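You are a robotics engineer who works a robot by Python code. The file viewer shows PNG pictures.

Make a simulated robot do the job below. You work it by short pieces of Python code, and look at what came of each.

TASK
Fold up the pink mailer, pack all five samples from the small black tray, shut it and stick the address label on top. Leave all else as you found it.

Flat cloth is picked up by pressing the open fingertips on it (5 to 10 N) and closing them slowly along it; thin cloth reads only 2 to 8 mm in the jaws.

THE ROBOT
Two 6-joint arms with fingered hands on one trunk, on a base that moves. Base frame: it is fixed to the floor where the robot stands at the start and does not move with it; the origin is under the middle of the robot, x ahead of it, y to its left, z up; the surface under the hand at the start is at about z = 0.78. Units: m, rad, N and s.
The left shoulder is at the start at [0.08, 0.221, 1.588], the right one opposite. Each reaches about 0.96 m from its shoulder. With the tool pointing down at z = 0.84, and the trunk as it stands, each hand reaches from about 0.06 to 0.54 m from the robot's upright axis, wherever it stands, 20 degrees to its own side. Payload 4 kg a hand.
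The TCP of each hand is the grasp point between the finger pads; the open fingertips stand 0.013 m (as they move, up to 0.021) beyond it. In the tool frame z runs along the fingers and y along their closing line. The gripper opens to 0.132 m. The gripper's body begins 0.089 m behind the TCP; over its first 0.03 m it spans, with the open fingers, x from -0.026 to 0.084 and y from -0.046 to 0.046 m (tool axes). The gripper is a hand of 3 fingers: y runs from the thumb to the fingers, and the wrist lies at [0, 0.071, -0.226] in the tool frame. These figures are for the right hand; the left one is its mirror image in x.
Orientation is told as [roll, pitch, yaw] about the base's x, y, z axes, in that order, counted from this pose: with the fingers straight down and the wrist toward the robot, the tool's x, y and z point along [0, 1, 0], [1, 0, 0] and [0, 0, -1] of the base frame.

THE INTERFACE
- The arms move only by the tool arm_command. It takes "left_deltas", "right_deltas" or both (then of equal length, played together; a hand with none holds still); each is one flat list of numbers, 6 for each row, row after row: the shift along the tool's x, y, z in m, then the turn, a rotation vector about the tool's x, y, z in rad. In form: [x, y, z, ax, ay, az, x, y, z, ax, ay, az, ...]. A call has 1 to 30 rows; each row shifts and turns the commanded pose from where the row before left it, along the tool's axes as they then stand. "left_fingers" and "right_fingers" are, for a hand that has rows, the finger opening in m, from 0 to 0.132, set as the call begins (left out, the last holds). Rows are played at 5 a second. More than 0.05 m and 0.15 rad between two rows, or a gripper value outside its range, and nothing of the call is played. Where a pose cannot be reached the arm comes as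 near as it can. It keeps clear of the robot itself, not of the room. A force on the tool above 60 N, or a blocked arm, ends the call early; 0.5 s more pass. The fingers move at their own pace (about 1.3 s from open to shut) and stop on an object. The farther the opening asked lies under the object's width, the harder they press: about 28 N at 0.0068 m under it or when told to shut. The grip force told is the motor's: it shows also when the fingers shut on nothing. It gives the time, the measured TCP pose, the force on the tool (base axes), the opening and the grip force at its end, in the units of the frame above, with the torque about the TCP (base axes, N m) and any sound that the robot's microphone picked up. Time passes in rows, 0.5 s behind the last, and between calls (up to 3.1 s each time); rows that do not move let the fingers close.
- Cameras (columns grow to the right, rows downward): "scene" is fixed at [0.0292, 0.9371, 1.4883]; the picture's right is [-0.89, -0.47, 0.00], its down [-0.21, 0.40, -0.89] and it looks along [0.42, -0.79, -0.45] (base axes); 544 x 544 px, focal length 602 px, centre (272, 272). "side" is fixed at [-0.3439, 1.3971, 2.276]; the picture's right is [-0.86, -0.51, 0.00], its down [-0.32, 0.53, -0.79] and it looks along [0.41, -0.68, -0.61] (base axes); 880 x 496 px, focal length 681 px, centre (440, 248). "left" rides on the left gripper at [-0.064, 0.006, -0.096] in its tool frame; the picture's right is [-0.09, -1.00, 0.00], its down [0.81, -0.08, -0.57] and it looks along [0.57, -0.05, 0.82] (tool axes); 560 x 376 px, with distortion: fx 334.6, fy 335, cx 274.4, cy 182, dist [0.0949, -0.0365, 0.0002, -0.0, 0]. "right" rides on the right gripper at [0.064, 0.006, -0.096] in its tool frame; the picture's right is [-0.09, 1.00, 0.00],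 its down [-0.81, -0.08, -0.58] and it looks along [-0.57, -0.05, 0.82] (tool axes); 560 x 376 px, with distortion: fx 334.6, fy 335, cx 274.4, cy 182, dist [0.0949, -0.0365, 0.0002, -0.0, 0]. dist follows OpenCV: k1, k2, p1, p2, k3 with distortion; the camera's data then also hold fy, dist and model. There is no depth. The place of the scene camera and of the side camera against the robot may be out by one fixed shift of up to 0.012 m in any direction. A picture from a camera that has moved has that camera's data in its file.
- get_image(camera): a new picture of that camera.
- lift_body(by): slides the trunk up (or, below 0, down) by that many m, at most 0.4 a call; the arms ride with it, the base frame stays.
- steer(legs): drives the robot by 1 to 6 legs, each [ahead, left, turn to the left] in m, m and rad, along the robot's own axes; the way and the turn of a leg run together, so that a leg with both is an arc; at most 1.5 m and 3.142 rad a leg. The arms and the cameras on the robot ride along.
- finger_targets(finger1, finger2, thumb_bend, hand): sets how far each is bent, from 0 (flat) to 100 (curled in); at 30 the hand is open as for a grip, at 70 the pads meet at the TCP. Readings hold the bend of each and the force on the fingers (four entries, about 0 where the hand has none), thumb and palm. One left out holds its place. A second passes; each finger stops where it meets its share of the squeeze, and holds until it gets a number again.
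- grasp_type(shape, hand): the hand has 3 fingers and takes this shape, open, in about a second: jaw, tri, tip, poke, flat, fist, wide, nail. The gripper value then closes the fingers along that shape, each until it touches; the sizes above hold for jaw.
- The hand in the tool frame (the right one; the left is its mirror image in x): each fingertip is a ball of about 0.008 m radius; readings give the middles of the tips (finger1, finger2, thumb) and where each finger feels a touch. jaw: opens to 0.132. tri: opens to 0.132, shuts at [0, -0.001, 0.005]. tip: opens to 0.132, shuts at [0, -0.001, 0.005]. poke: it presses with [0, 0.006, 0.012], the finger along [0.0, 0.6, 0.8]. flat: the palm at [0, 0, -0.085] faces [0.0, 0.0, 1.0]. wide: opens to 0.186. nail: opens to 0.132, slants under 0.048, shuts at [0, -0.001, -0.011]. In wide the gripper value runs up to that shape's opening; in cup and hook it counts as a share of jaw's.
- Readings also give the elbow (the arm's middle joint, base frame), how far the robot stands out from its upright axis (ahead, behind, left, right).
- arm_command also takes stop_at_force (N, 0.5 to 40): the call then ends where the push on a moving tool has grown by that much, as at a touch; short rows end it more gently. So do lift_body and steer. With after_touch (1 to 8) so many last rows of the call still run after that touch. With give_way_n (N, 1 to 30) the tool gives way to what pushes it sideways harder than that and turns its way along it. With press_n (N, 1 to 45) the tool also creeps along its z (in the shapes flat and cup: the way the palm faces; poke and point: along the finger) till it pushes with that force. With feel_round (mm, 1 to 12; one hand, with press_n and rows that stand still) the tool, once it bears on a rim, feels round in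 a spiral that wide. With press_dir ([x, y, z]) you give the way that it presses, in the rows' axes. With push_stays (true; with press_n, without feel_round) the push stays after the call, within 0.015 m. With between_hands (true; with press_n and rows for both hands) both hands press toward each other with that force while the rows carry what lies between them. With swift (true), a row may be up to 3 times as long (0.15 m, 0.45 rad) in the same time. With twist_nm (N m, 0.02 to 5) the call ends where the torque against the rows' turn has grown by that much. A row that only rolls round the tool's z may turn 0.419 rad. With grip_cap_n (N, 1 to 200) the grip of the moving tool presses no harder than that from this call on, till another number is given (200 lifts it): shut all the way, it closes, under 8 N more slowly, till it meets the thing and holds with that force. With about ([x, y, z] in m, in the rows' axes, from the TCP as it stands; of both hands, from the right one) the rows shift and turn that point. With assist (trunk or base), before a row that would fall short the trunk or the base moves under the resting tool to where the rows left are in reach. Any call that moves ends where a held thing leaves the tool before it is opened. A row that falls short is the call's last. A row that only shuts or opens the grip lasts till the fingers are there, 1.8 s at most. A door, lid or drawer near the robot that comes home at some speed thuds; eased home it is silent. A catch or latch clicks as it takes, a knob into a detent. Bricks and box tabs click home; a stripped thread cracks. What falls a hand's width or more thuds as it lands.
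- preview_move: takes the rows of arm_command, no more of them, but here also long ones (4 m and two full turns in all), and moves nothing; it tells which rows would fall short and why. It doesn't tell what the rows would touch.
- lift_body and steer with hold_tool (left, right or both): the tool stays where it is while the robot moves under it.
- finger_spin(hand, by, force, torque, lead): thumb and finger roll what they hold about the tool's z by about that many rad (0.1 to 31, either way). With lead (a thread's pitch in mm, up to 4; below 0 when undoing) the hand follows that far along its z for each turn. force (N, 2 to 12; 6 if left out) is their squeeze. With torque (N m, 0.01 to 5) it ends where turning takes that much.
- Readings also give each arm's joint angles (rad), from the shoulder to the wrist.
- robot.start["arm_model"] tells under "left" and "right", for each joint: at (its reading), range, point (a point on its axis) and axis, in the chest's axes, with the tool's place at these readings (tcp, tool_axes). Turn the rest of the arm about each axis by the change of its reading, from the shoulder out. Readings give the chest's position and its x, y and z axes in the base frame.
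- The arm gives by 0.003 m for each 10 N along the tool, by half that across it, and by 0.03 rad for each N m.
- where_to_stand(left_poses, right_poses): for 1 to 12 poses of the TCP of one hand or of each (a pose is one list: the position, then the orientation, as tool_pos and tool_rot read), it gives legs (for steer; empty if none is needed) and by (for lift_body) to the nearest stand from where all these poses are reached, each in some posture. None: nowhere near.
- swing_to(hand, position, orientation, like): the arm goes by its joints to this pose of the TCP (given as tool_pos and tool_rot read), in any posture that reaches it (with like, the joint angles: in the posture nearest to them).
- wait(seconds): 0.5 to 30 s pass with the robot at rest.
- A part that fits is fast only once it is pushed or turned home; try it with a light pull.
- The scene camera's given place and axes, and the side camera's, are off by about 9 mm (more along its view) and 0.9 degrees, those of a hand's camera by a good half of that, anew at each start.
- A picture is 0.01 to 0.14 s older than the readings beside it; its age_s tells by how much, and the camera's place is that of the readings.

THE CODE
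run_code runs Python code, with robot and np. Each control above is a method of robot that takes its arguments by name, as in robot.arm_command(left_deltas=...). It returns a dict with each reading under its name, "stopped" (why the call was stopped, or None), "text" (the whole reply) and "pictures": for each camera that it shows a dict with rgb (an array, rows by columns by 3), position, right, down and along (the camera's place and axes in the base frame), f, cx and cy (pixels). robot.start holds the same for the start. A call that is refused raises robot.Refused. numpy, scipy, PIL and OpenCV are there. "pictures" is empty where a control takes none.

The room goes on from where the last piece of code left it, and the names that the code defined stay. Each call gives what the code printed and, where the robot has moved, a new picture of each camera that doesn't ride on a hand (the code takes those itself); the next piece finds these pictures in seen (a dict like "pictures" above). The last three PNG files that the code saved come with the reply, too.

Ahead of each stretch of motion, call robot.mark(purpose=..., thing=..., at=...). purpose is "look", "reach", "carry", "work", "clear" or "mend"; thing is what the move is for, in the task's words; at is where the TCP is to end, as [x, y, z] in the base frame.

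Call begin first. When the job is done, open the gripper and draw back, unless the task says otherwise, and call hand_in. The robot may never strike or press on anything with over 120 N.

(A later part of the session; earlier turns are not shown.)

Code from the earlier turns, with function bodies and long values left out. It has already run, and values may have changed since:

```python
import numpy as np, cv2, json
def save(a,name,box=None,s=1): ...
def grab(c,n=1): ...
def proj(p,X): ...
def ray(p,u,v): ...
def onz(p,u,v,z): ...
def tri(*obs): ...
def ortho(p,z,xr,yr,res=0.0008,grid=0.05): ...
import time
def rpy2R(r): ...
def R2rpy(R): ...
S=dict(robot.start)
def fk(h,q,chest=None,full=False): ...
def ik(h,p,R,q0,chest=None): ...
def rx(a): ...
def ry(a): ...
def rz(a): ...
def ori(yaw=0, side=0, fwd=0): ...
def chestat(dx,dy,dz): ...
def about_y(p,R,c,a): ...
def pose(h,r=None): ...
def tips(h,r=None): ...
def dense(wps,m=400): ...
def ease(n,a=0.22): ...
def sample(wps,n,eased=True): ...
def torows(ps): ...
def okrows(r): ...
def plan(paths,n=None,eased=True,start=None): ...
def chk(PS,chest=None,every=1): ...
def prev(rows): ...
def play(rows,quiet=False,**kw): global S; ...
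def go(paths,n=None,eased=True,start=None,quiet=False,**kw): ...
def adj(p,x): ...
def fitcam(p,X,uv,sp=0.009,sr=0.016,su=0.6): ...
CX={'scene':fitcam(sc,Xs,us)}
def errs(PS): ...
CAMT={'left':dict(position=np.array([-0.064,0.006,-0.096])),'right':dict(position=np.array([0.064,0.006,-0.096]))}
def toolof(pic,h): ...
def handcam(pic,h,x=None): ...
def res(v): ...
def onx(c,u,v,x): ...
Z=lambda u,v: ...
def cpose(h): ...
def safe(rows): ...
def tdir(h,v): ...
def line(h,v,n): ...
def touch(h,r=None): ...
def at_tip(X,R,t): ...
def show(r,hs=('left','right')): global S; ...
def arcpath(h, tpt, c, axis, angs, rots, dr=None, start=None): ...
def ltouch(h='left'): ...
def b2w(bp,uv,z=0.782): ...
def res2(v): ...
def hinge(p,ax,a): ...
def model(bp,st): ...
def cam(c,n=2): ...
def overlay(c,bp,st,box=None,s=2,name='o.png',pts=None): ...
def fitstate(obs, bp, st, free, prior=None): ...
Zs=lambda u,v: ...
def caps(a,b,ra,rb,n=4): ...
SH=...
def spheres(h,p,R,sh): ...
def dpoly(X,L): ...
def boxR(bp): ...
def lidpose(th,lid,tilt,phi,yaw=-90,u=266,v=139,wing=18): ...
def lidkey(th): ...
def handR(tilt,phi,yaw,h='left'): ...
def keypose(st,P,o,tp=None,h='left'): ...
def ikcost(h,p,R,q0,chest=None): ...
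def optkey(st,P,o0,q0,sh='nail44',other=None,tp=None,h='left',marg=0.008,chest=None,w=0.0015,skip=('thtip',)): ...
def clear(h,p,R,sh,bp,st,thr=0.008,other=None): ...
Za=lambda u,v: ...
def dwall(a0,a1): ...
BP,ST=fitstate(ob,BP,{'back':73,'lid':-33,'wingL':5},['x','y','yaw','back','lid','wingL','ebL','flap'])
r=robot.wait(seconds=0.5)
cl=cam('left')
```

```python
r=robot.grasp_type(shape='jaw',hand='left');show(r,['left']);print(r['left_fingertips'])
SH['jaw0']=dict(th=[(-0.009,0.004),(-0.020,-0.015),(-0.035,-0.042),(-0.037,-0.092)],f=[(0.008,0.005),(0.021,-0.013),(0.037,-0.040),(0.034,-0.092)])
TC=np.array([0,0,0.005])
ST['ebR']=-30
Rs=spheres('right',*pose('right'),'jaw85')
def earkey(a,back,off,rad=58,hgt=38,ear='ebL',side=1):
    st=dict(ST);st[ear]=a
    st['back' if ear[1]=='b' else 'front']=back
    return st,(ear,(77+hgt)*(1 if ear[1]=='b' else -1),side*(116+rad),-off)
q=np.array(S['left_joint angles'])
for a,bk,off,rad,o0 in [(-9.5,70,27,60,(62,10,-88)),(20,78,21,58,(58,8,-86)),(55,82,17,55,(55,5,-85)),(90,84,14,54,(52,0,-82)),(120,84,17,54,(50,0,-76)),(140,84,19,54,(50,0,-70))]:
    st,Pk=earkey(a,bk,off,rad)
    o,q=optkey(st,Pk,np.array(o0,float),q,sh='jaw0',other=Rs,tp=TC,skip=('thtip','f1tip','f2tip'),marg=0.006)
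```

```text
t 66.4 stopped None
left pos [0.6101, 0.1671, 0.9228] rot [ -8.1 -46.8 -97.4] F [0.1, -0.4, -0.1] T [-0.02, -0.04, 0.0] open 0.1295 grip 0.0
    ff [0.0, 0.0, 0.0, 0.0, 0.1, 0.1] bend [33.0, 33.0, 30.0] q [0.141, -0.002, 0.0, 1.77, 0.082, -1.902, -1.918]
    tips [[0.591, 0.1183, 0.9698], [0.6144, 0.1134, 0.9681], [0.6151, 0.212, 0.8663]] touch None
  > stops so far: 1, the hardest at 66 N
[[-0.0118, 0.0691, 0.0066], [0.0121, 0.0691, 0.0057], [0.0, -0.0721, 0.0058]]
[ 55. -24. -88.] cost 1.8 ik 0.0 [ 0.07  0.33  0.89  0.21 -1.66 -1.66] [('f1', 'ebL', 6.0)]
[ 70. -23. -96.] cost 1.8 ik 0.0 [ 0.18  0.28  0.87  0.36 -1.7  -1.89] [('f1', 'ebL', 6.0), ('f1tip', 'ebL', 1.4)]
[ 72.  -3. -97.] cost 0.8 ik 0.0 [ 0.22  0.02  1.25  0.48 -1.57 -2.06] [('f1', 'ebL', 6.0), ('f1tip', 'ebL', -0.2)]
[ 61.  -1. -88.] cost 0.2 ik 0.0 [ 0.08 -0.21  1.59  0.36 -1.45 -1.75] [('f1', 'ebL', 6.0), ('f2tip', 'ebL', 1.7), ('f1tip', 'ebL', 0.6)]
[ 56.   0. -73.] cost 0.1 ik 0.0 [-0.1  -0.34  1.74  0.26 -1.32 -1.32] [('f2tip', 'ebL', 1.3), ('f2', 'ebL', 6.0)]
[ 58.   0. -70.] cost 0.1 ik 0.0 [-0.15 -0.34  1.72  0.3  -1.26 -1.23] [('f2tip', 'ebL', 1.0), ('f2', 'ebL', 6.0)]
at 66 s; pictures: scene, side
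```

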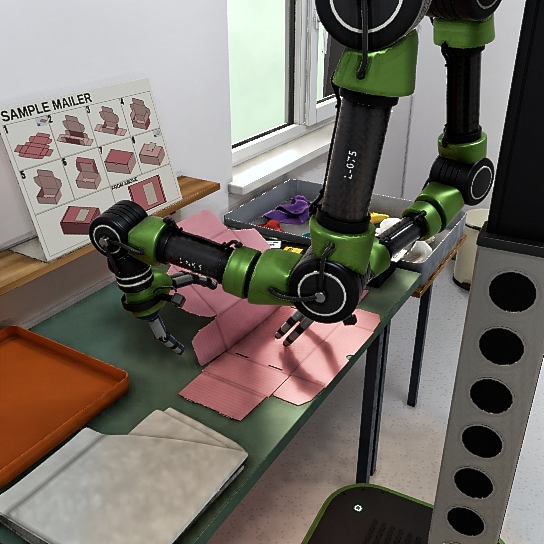

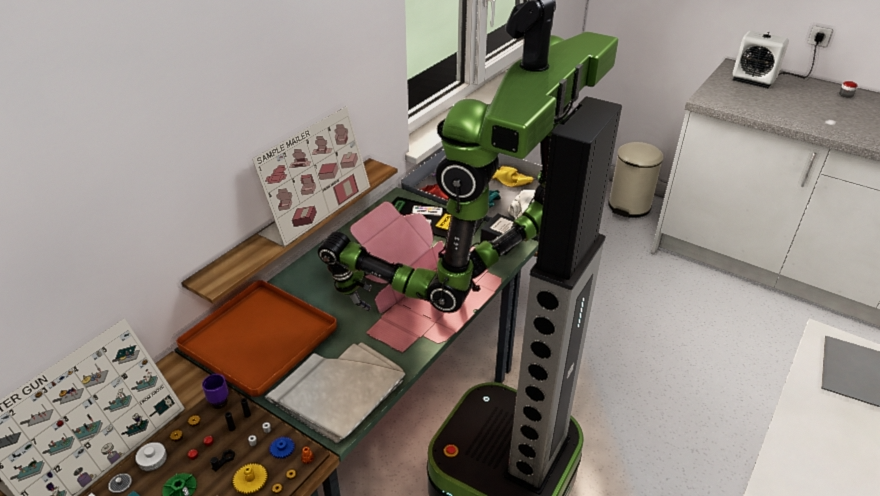

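```python
def scan(h,ps,sh,sts,thr=0.006,other=None,ignore=()):
    worst={}
    for i,(p,R) in enumerate(ps):
        for st in (sts(i) if callable(sts) else sts):
            for nm,k,d in clear(h,p,R,sh(i) if callable(sh) else sh,BP,st,thr=thr,other=other):
                if k in ignore: continue
                if (nm,k) not in worst or d<worst[(nm,k)][0]: worst[(nm,k)]=(d,i)
    print('  near:',worst);return worst
def bw(u,v,hh): return np.r_[b2w(BP,[u/1000,v/1000])[:2],0.78+hh/1000]
EK=[(-9.5,70,28,59,(62,-8,-90)),(20,76,22,58,(62,-5,-90)),(55,81,18,55,(60,-2,-88)),(90,84,14,54,(58,0,-84)),(120,85,17,54,(56,0,-76)),(140,85,18,54,(55,0,-70))]
wE=[keypose(*earkey(a,bk,off,rad,hgt=36),o,TC) for a,bk,off,rad,o in EK]
for k,(p,R) in zip(EK,wE): print(k,np.round(p,3),clear('left',p,R,'jaw0',BP,earkey(*k[:4])[0],other=Rs,thr=0.006))
Rm=handR(56,-8,-93)
wIn=[(at_tip(bw(100,226,110),Rm,TC),Rm),(at_tip(bw(122,212,52),wE[0][1],TC),wE[0][1]),wE[0]]
PS,rows=plan({'left':wIn},n=10);chk(PS)
SH['jaw132']=dict(th=[(-0.075,0.004),(-0.071,-0.018),(-0.064,-0.048),(-0.037,-0.092)],f=[(0.074,0.005),(0.072,-0.017),(0.063,-0.047),(0.034,-0.092)])
def jaw(o):
    t=o/0.132;return {k:[tuple((1-t)*np.array(a)+t*np.array(b)) for a,b in zip(SH['jaw0'][k],SH['jaw132'][k])] for k in('th','f')}
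scan('left',PS['left'],lambda i:jaw(max(0,0.132*(1-i/8))),[ST],thr=0.012,other=Rs)
PS2,rows2=plan({'left':wE[1:]},n=12,start={'left':wE[0]})
scan('left',PS2['left'],'jaw0',[dict(ST,back=70),dict(ST,back=80),dict(ST,back=90,lid=-28)],thr=0.012,other=Rs,ignore=('ebL',))
print(safe(rows))
```

```text
(-9.5, 70, 28, 59, (62, -8, -90)) [0.656 0.114 0.804] [('th', 'table', 2.3), ('f1', 'ebL', -2.8)]
(20, 76, 22, 58, (62, -5, -90)) [0.619 0.126 0.818] [('f1', 'ebL', -1.5), ('f1tip', 'ebL', -0.5)]
(55, 81, 18, 55, (60, -2, -88)) [0.579 0.113 0.824] [('f1', 'ebL', 1.1), ('f1tip', 'ebL', -1.8)]
(90, 84, 14, 54, (58, 0, -84)) [0.555 0.083 0.825] [('f1', 'ebL', 4.1), ('f2tip', 'ebL', 2.0), ('f1tip', 'ebL', -0.5)]
(120, 85, 17, 54, (56, 0, -76)) [0.55  0.056 0.824] [('f2tip', 'ebL', 0.7), ('f2', 'ebL', 5.2)]
(140, 85, 18, 54, (55, 0, -70)) [0.555 0.038 0.824] [('f2tip', 'ebL', -0.5), ('f2', 'ebL', 3.6)]
left 10 rows; ik err 0.0000 maxstep 0.12 end [ 0.13  0.19  1.07  0.34 -1.48 -1.83] min [ 0.13  0.01  1.07  0.08 -1.9  -1.92] max [ 0.24  0.19  1.75  0.34 -1.48 -1.83]
  near: {('f1tip', 'ebL'): (-1.3, 8), ('f1', 'ebL'): (-3.2, 9), ('th', 'table'): (2.3, 10), ('thtip', 'table'): (6.6, 10)}
  near: {('th', 'table'): (2.3, 0), ('thtip', 'table'): (6.6, 0)}
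True
at 66 s; pictures: scene, side
```

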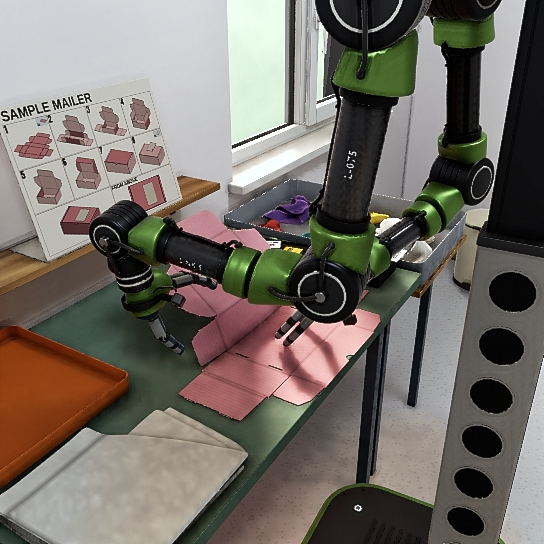

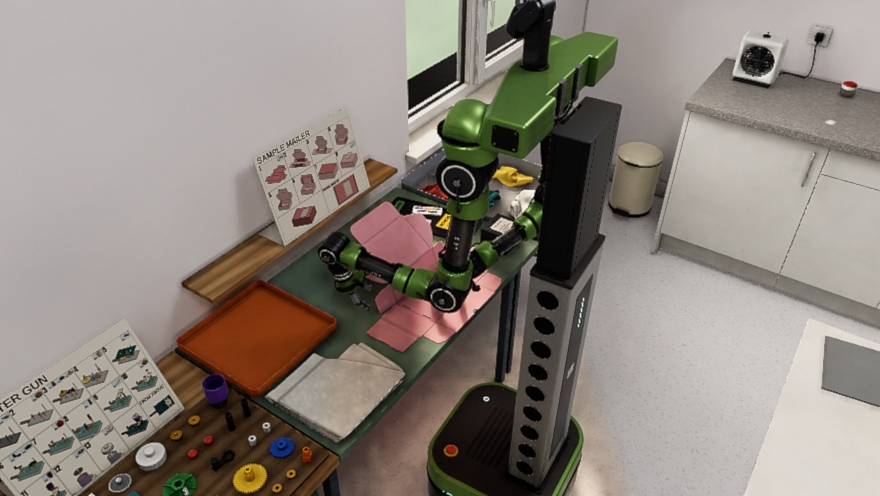

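```python
Ra=handR(60,-14,-90)
wIn=[(at_tip(bw(108,226,108),Rm,TC),Rm),(at_tip(bw(140,210,50),Ra,TC),Ra),(at_tip(bw(142,176,29),Ra,TC),Ra)]
PS,rows=plan({'left':wIn},n=11)
wst=scan('left',PS['left'],lambda i:jaw(max(0,0.132*(1-i/8))),[ST],thr=0.012,other=Rs)
if min([v[0] for v in wst.values()]+[9])>1.5 and safe(rows):
    robot.mark(purpose='reach',thing='pink mailer',at=[float(x) for x in wIn[-1][0]])
    r=play(rows,left_fingers=0.002);errs(PS);print(r['left_fingertips'])
    cl,sc=cam('left'),cam('scene',3)
    overlay(sc,BP,ST,(110,260,310,420),6,'a.png');overlay(cl,BP,ST,None,2,'l.png')
```

```text
near: {('th', 'table'): (11.4, 11)}
t 69.3 stopped None
left pos [0.6738, 0.1196, 0.8121] rot [-26.2 -57.  -72.1] F [-0.2, 0.4, 2.5] T [0.2, 0.01, -0.02] open 0.0401 grip 0.1
    ff [0.1, 0.0, 0.0, 0.0, 2.4, 0.0] bend [57.0, 54.0, 60.0] q [0.117, 0.274, 0.0, 0.988, 0.29, -1.566, -1.77]
    tips [[0.6663, 0.1004, 0.8365], [0.6897, 0.0963, 0.8357], [0.6683, 0.129, 0.7897]] touch [None, None, array([0.6739, 0.1848, 0.7802])]
  > stops so far: 1, the hardest at 66 N
  err left [-0.4  0.6  0.7] [ 0.3 -0.1  0.1]
[[-0.0117, 0.0291, 0.0058], [0.0115, 0.0345, 0.0053], [-0.0006, -0.0246, 0.004]]
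at 70 s; pictures: scene, side, a.png, l.png
```

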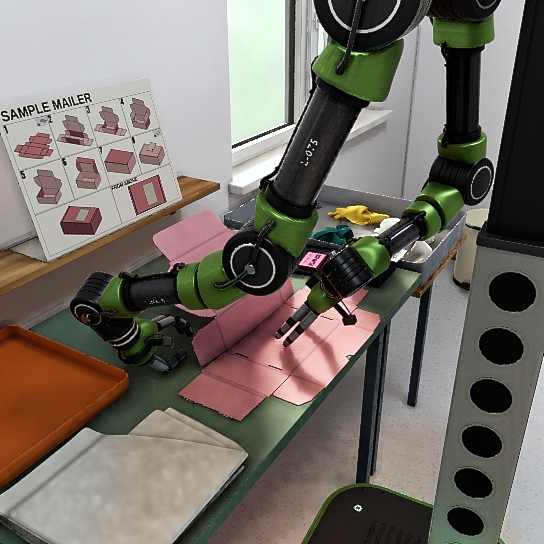

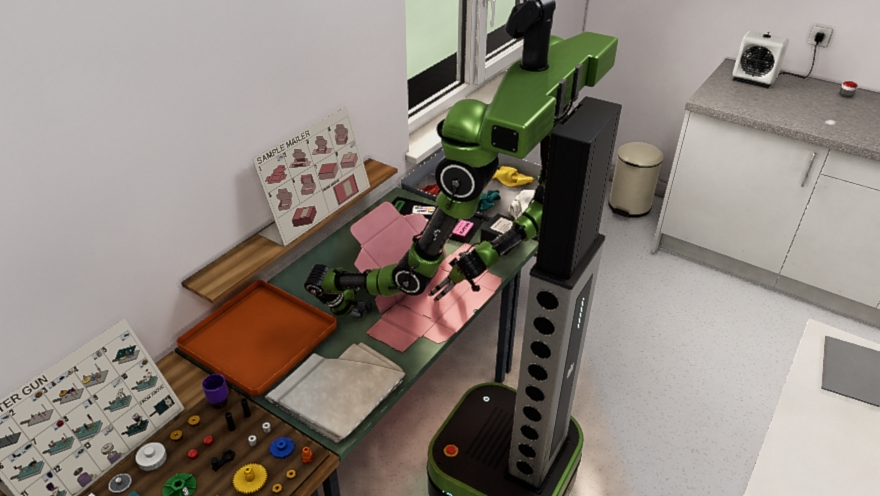

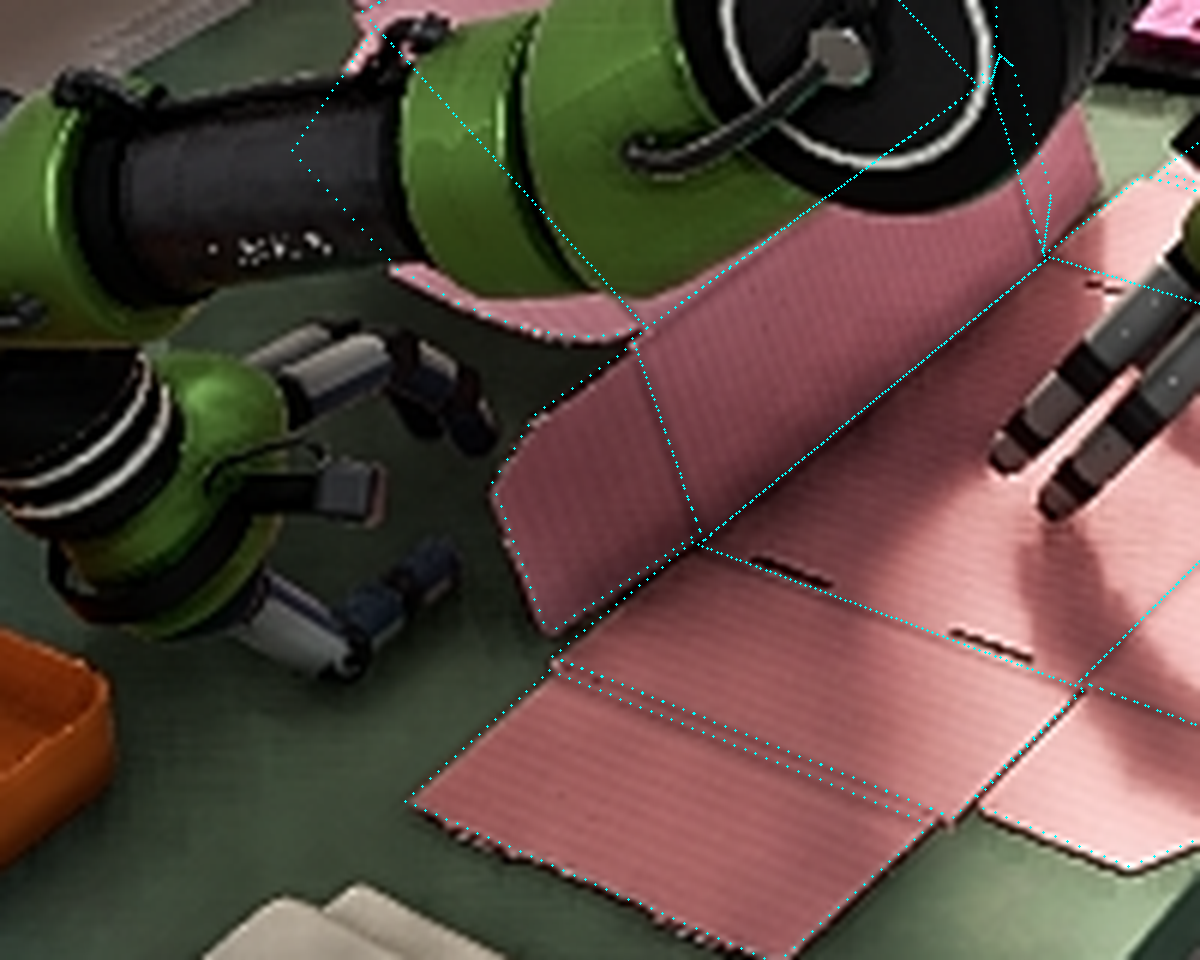

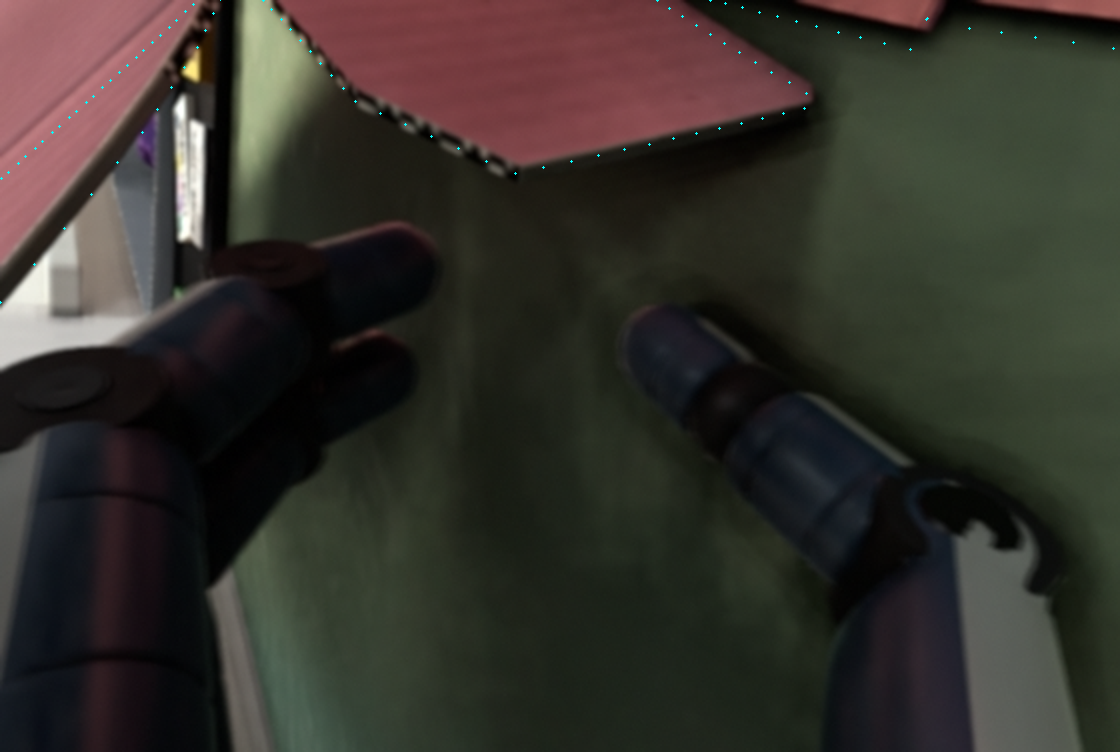

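```python
print([l for l in S['text'].split('\n') if 'left_touch' in l])
c=adj(CAMT['left'],CX['left'])
print('dip',onx(c,733/2,407/2,0),'pip',onx(c,975/2,520/2,-0.012),'f1 dip',onx(c,272/2,263/2,-0.022),'f1 pip',onx(c,62/2,388/2,-0.024))
p,R=pose('left')
r=go({'left':[(p+boxR(BP)@[-0.008,0,0.010],R)]},n=4,left_fingers=0.0);print(r['left_fingertips'])
cl=cam('left');overlay(cl,BP,ST,None,2,'l.png')
```

```text
['left_touch: [-, -, [0.0028, -0.0605, -0.0399]]']
dip [ 0.     -0.0326 -0.0117] pip [-0.012  -0.05   -0.0454] f1 dip [-0.022   0.0395 -0.0159] f1 pip [-0.024   0.0476 -0.0483]
t 72.1 stopped None
left pos [0.6661, 0.1208, 0.8216] rot [-26.4 -57.1 -71.8] F [1.0, 0.3, 0.0] T [-0.01, 0.03, 0.0] open 0.0002 grip 27.5
    ff [0.1, 0.0, 0.0, 0.1, 0.0, 0.0] bend [73.0, 73.0, 73.0] q [0.12, 0.232, 0.0, 1.073, 0.293, -1.609, -1.761]
    tips [[0.6551, 0.1176, 0.8254], [0.6774, 0.1164, 0.8189], [0.6667, 0.1199, 0.8235]] touch None
  > stops so far: 1, the hardest at 66 N
  err left [ 0.3  0.5 -0.5] mm [-0.2  0.   0.1]
[[-0.0113, 0.003, 0.0029], [0.0119, 0.0019, 0.003], [0.0002, 0.0022, -0.0003]]
at 72 s; pictures: scene, side, l.png
```

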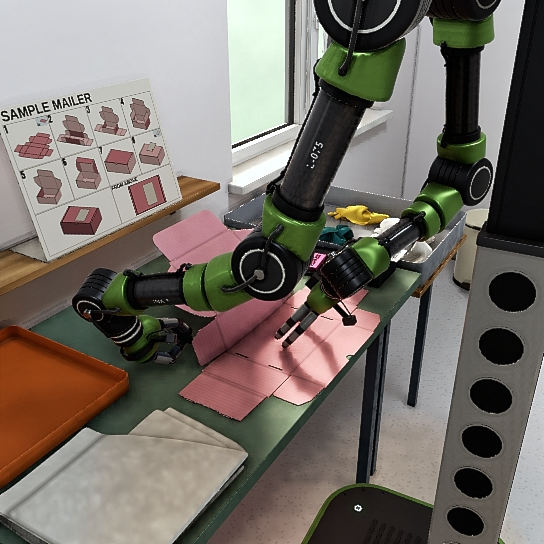

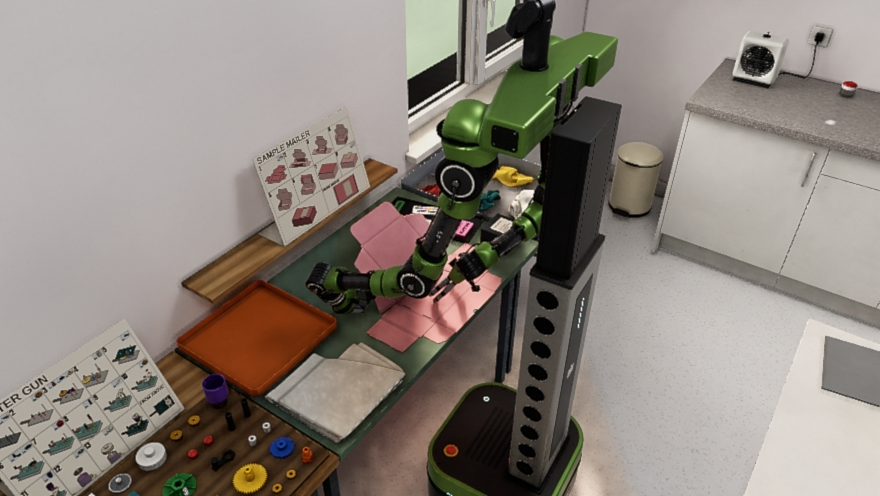

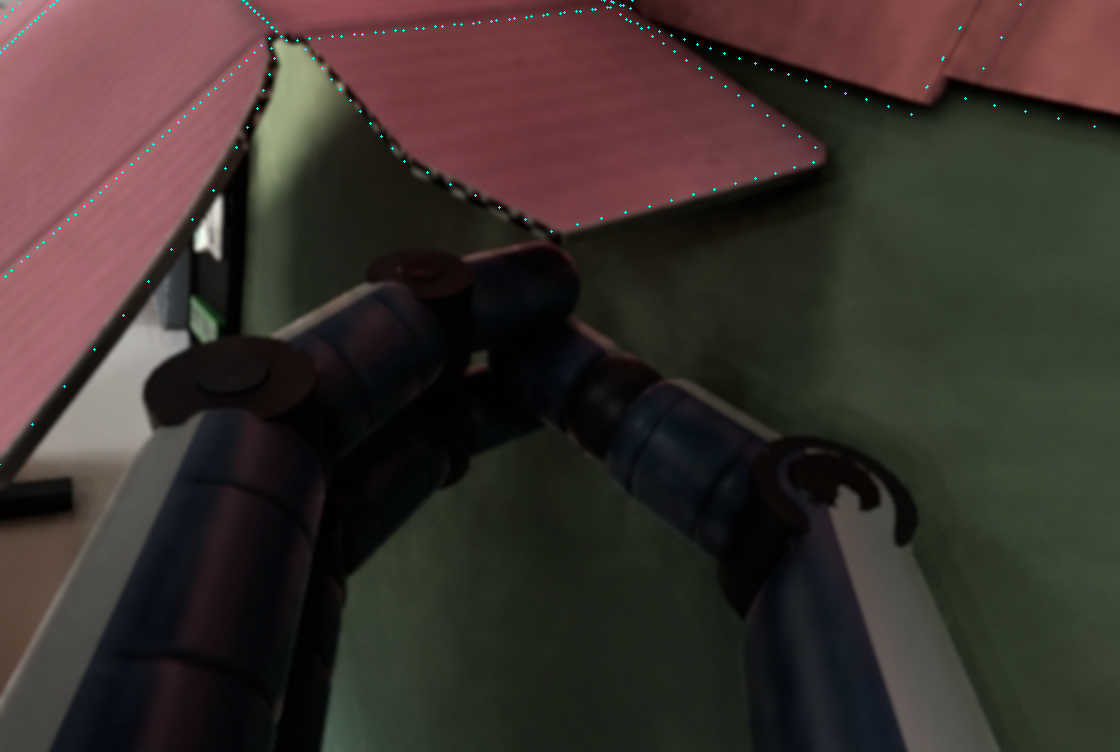

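```python
SH['jaw0']=dict(th=[(0.002,0.0),(-0.012,-0.016),(-0.033,-0.044),(-0.037,-0.092)],f=[(0.0025,0.003),(0.019,-0.012),(0.033,-0.042),(0.030,-0.092)])
TC=np.array([0,0.002,0.003])
EK=[(15,75,22,58,(61,-8,-90)),(52,81,17,55,(60,-3,-88)),(90,84,11,54,(58,0,-84)),(120,85,15,54,(56,0,-76)),(140,85,17,54,(55,0,-70))]
wE=[keypose(*earkey(a,bk,off,rad,hgt=36),o,TC) for a,bk,off,rad,o in EK]
for k,(p,R) in zip(EK,wE): print(k,np.round(p,3),clear('left',p,R,'jaw0',BP,earkey(*k[:4])[0],other=Rs,thr=0.005))
PS,rows=plan({'left':wE},n=12)
wst=scan('left',PS['left'],'jaw0',[dict(ST,back=70),dict(ST,back=80),dict(ST,back=90,lid=-28)],thr=0.012,other=Rs,ignore=('ebL',))
if min([v[0] for v in wst.values()]+[9])>3 and safe(rows):
    robot.mark(purpose='work',thing='pink mailer',at=[float(x) for x in wE[-1][0]])
    r=play(rows);errs(PS)
    cl,sc,cr=cam('left'),cam('scene',3),cam('right');st=earkey(*EK[-1][:4])[0]
    overlay(sc,BP,st,(130,220,370,420),5,'a.png');overlay(cl,BP,st,None,2,'l.png');overlay(cr,BP,st,None,2,'r.png')
```

```text
(15, 75, 22, 58, (61, -8, -90)) [0.624 0.124 0.814] [('f1', 'ebL', -1.3), ('f1tip', 'ebL', 1.4)]
(52, 81, 17, 55, (60, -3, -88)) [0.581 0.113 0.821] [('f1', 'ebL', 0.6), ('f1tip', 'ebL', 0.1)]
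(90, 84, 11, 54, (58, 0, -84)) [0.555 0.079 0.822] [('f2', 'ebL', 4.6), ('thtip', 'ebL', 4.5), ('f1', 'ebL', 2.1), ('f2tip', 'ebL', 3.0), ('f1tip', 'ebL', 0.5)]
(120, 85, 15, 54, (56, 0, -76)) [0.551 0.054 0.822] [('f2tip', 'ebL', 2.5), ('f2', 'ebL', 4.2)]
(140, 85, 17, 54, (55, 0, -70)) [0.556 0.037 0.821] [('f2tip', 'ebL', 1.8), ('f2', 'ebL', 3.4)]
  near: {}
t 76.0 stopped None
left pos [0.5577, 0.0364, 0.8229] rot [  0.3 -55.2 -75. ] F [0.0, 0.9, 0.3] T [-0.02, 0.02, 0.01] open 0.0002 grip 27.7
    ff [0.0, 0.0, 0.1, 0.1, 0.0, 0.0] bend [73.0, 73.0, 73.0] q [-0.192, -0.333, 0.0, 1.726, 0.246, -1.279, -1.171]
    tips [[0.5479, 0.0295, 0.8237], [0.5701, 0.0361, 0.8228], [0.5582, 0.0355, 0.8249]] touch None
  > stops so far: 1, the hardest at 66 N
  err left [ 1.8 -0.6  1.8] [-0.1 -0.2 -0.1]
at 76 s; pictures: scene, side, a.png, l.png, r.png
```

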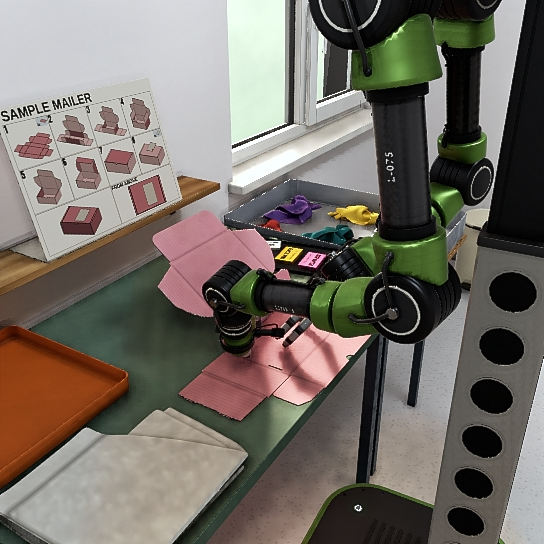

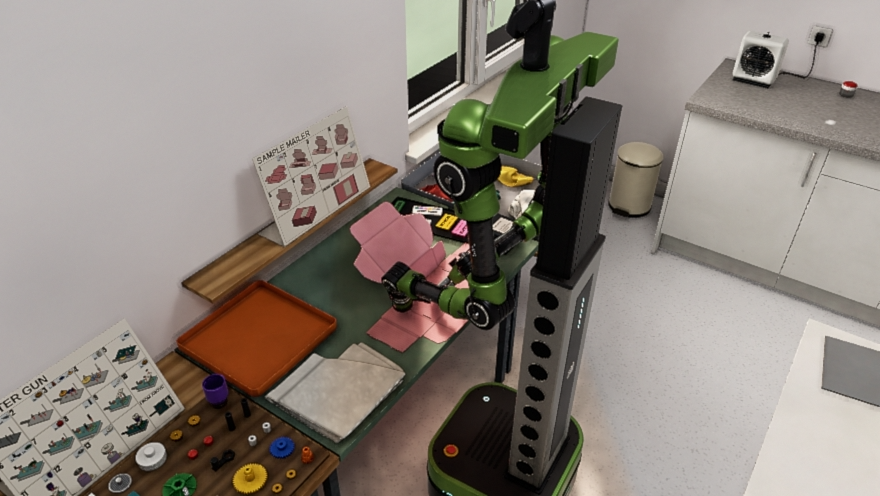

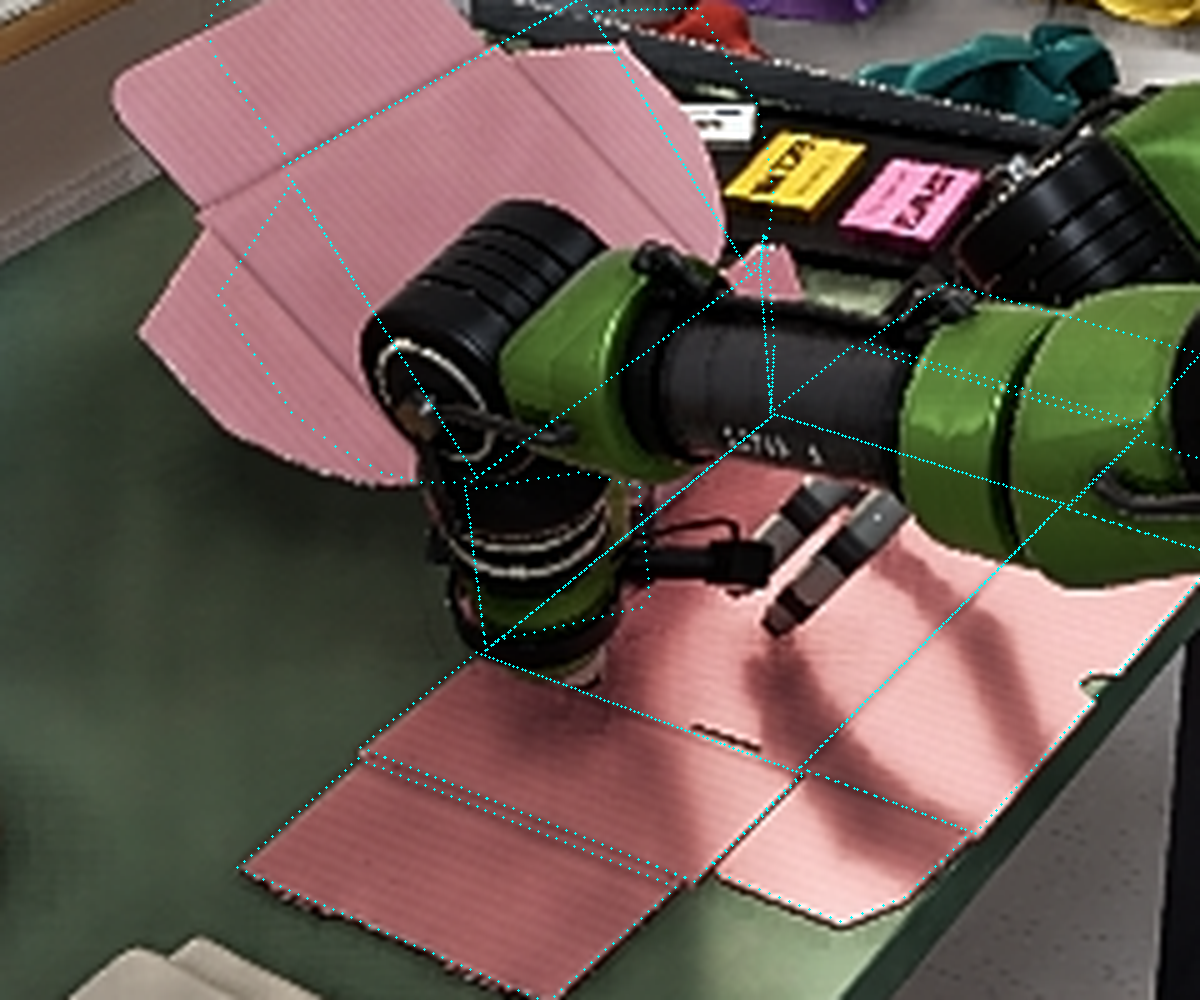

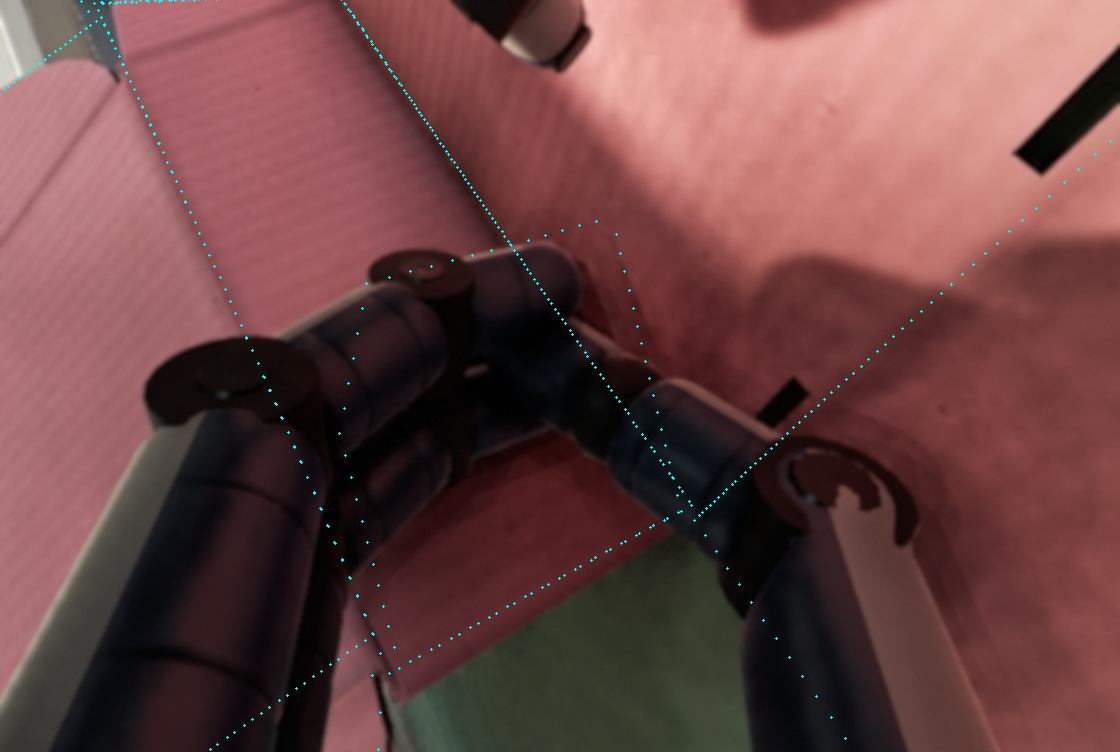

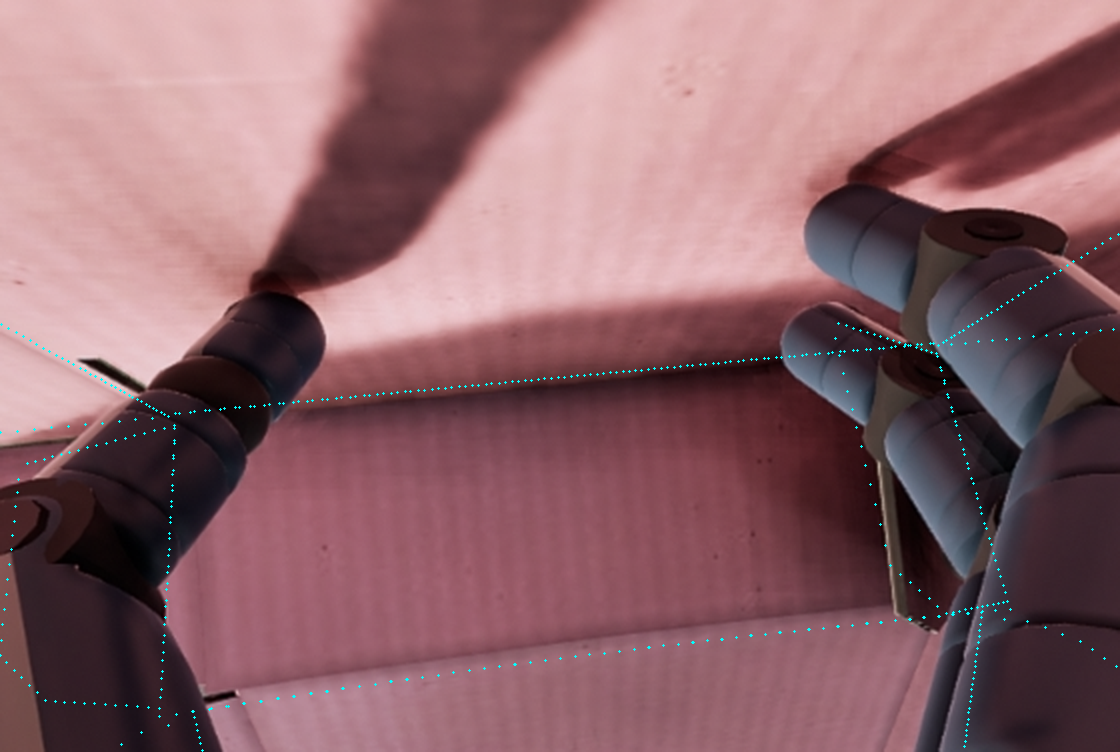

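```python
Zb=lambda u,v:(130+u/5,220+v/5)
b,s=fitstate([(cr,('ebL',138,189),(903/2,614/2)),(cr,('lid',157,-110),(236/2,695/2)),(sc,('wingL',275,177.4),Zb(138,333)),(sc,('wingR',275,-177.4),Zb(625,44)),(cl,('lid',157,110),(380/2,678/2)),(cl,('lid',157,-110),(116/2,80/2)),(sc,('ebR',138,-189),Zb(782,245))],BP,dict(ST,ebL=125),['back','lid','ebL','ebR'])
print(clear('left',*pose('left'),'jaw0',BP,s,thr=0.015))
overlay(cl,BP,s,None,2,'l.png');overlay(cr,BP,s,None,2,'r.png')
```

```text
bp [ 0.5174 -0.0491] -4.68 {'back': np.float64(69.8), 'lid': np.float64(-33.9), 'wingL': np.float64(3.2), 'ebL': np.float64(133.1), 'flap': np.float64(-5.2), 'ebR': np.float64(-13.6)} res [-0.1, 0.8, -8.2, -3.9, 0.2, -0.7, -0.3, 0.1, 2.6, -7.5, 5.9, -2.7, 0.0, 0.3]
[('f2', 'ebL', 5.4), ('thtip', 'ebL', 8.2), ('f1', 'ebL', 13.9), ('f2tip', 'ebL', 1.2), ('f1tip', 'ebL', 9.6)]
at 76 s; pictures: l.png, r.png
```

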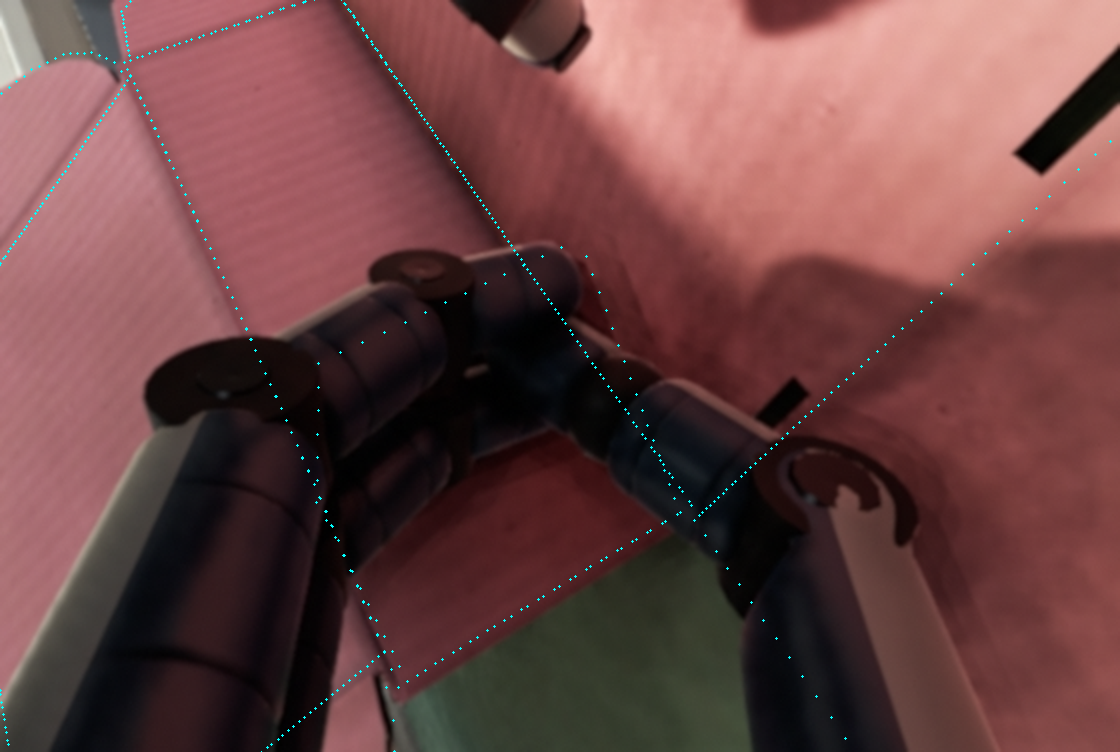

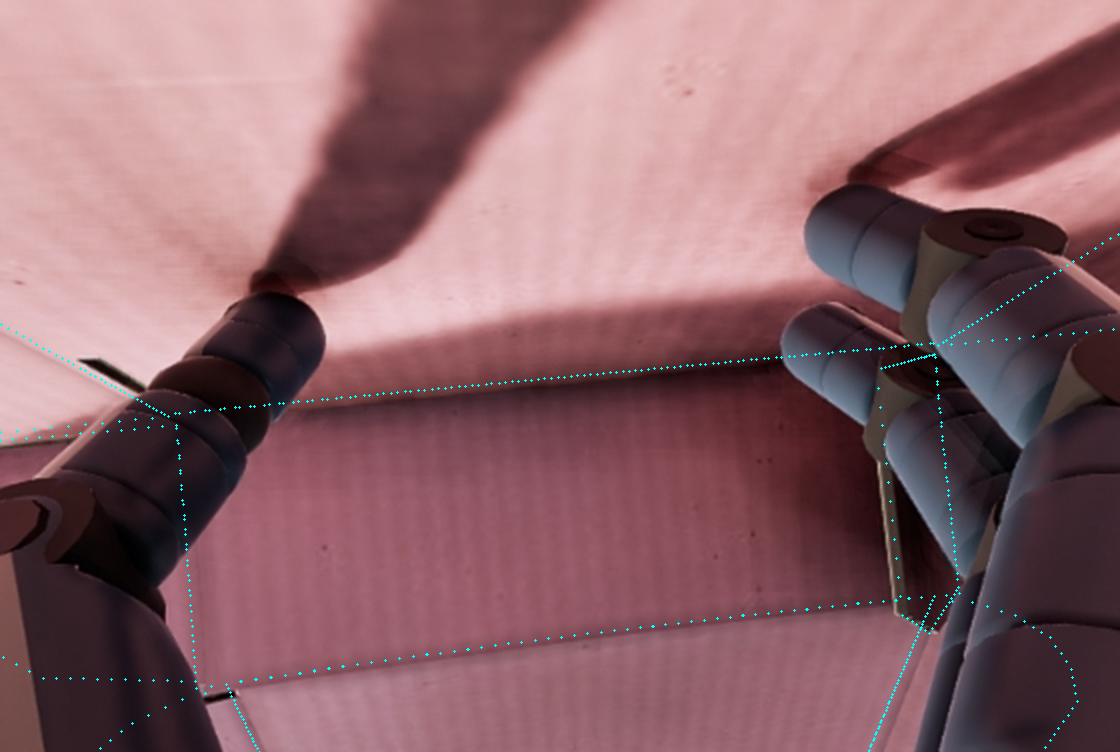

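```python
ST=s
Ra=handR(54,0,-68);Rb=handR(50,0,-60)
w=[(at_tip(bw(5,110,48),Ra,TC),Ra),(at_tip(bw(-10,150,100),Rb,TC),Rb)]
PS,rows=plan({'left':w},n=6);chk(PS)
wst=scan('left',PS['left'][2:],'jaw0',[ST],thr=0.012,other=Rs)
if safe(rows):
    robot.mark(purpose='clear',thing='pink mailer',at=[float(x) for x in w[-1][0]])
    r=play(rows,left_fingers=0.05)
    cl,sc,cr=cam('left'),cam('scene',3),cam('right');st=dict(ST,ebL=90)
    overlay(sc,BP,st,(130,220,370,420),5,'a.png');overlay(cl,BP,st,None,2,'l.png');overlay(cr,BP,st,None,2,'r.png')
```

```text
left 6 rows; ik err 0.0000 maxstep 0.09 end [-0.02 -0.52  2.05  0.16 -1.46 -1.12] min [-0.19 -0.52  1.72  0.16 -1.46 -1.2 ] max [-0.02 -0.32  2.05  0.24 -1.29 -1.12]
  near: {}
t 77.9 stopped None
left pos [0.5163, 0.1036, 0.8797] rot [  0.1 -49.8 -64.9] F [-0.1, -0.1, 0.3] T [-0.01, -0.01, 0.0] open 0.0493 grip 0.1
    ff [0.1, 0.0, 0.1, 0.0, 0.1, 0.0] bend [55.0, 55.0, 55.0] q [-0.021, -0.531, 0.0, 2.061, 0.154, -1.456, -1.122]
    tips [[0.5161, 0.0759, 0.9017], [0.5381, 0.0853, 0.9019], [0.508, 0.121, 0.8508]] touch None
  > stops so far: 1, the hardest at 66 N
at 78 s; pictures: scene, side, a.png, l.png, r.png
```

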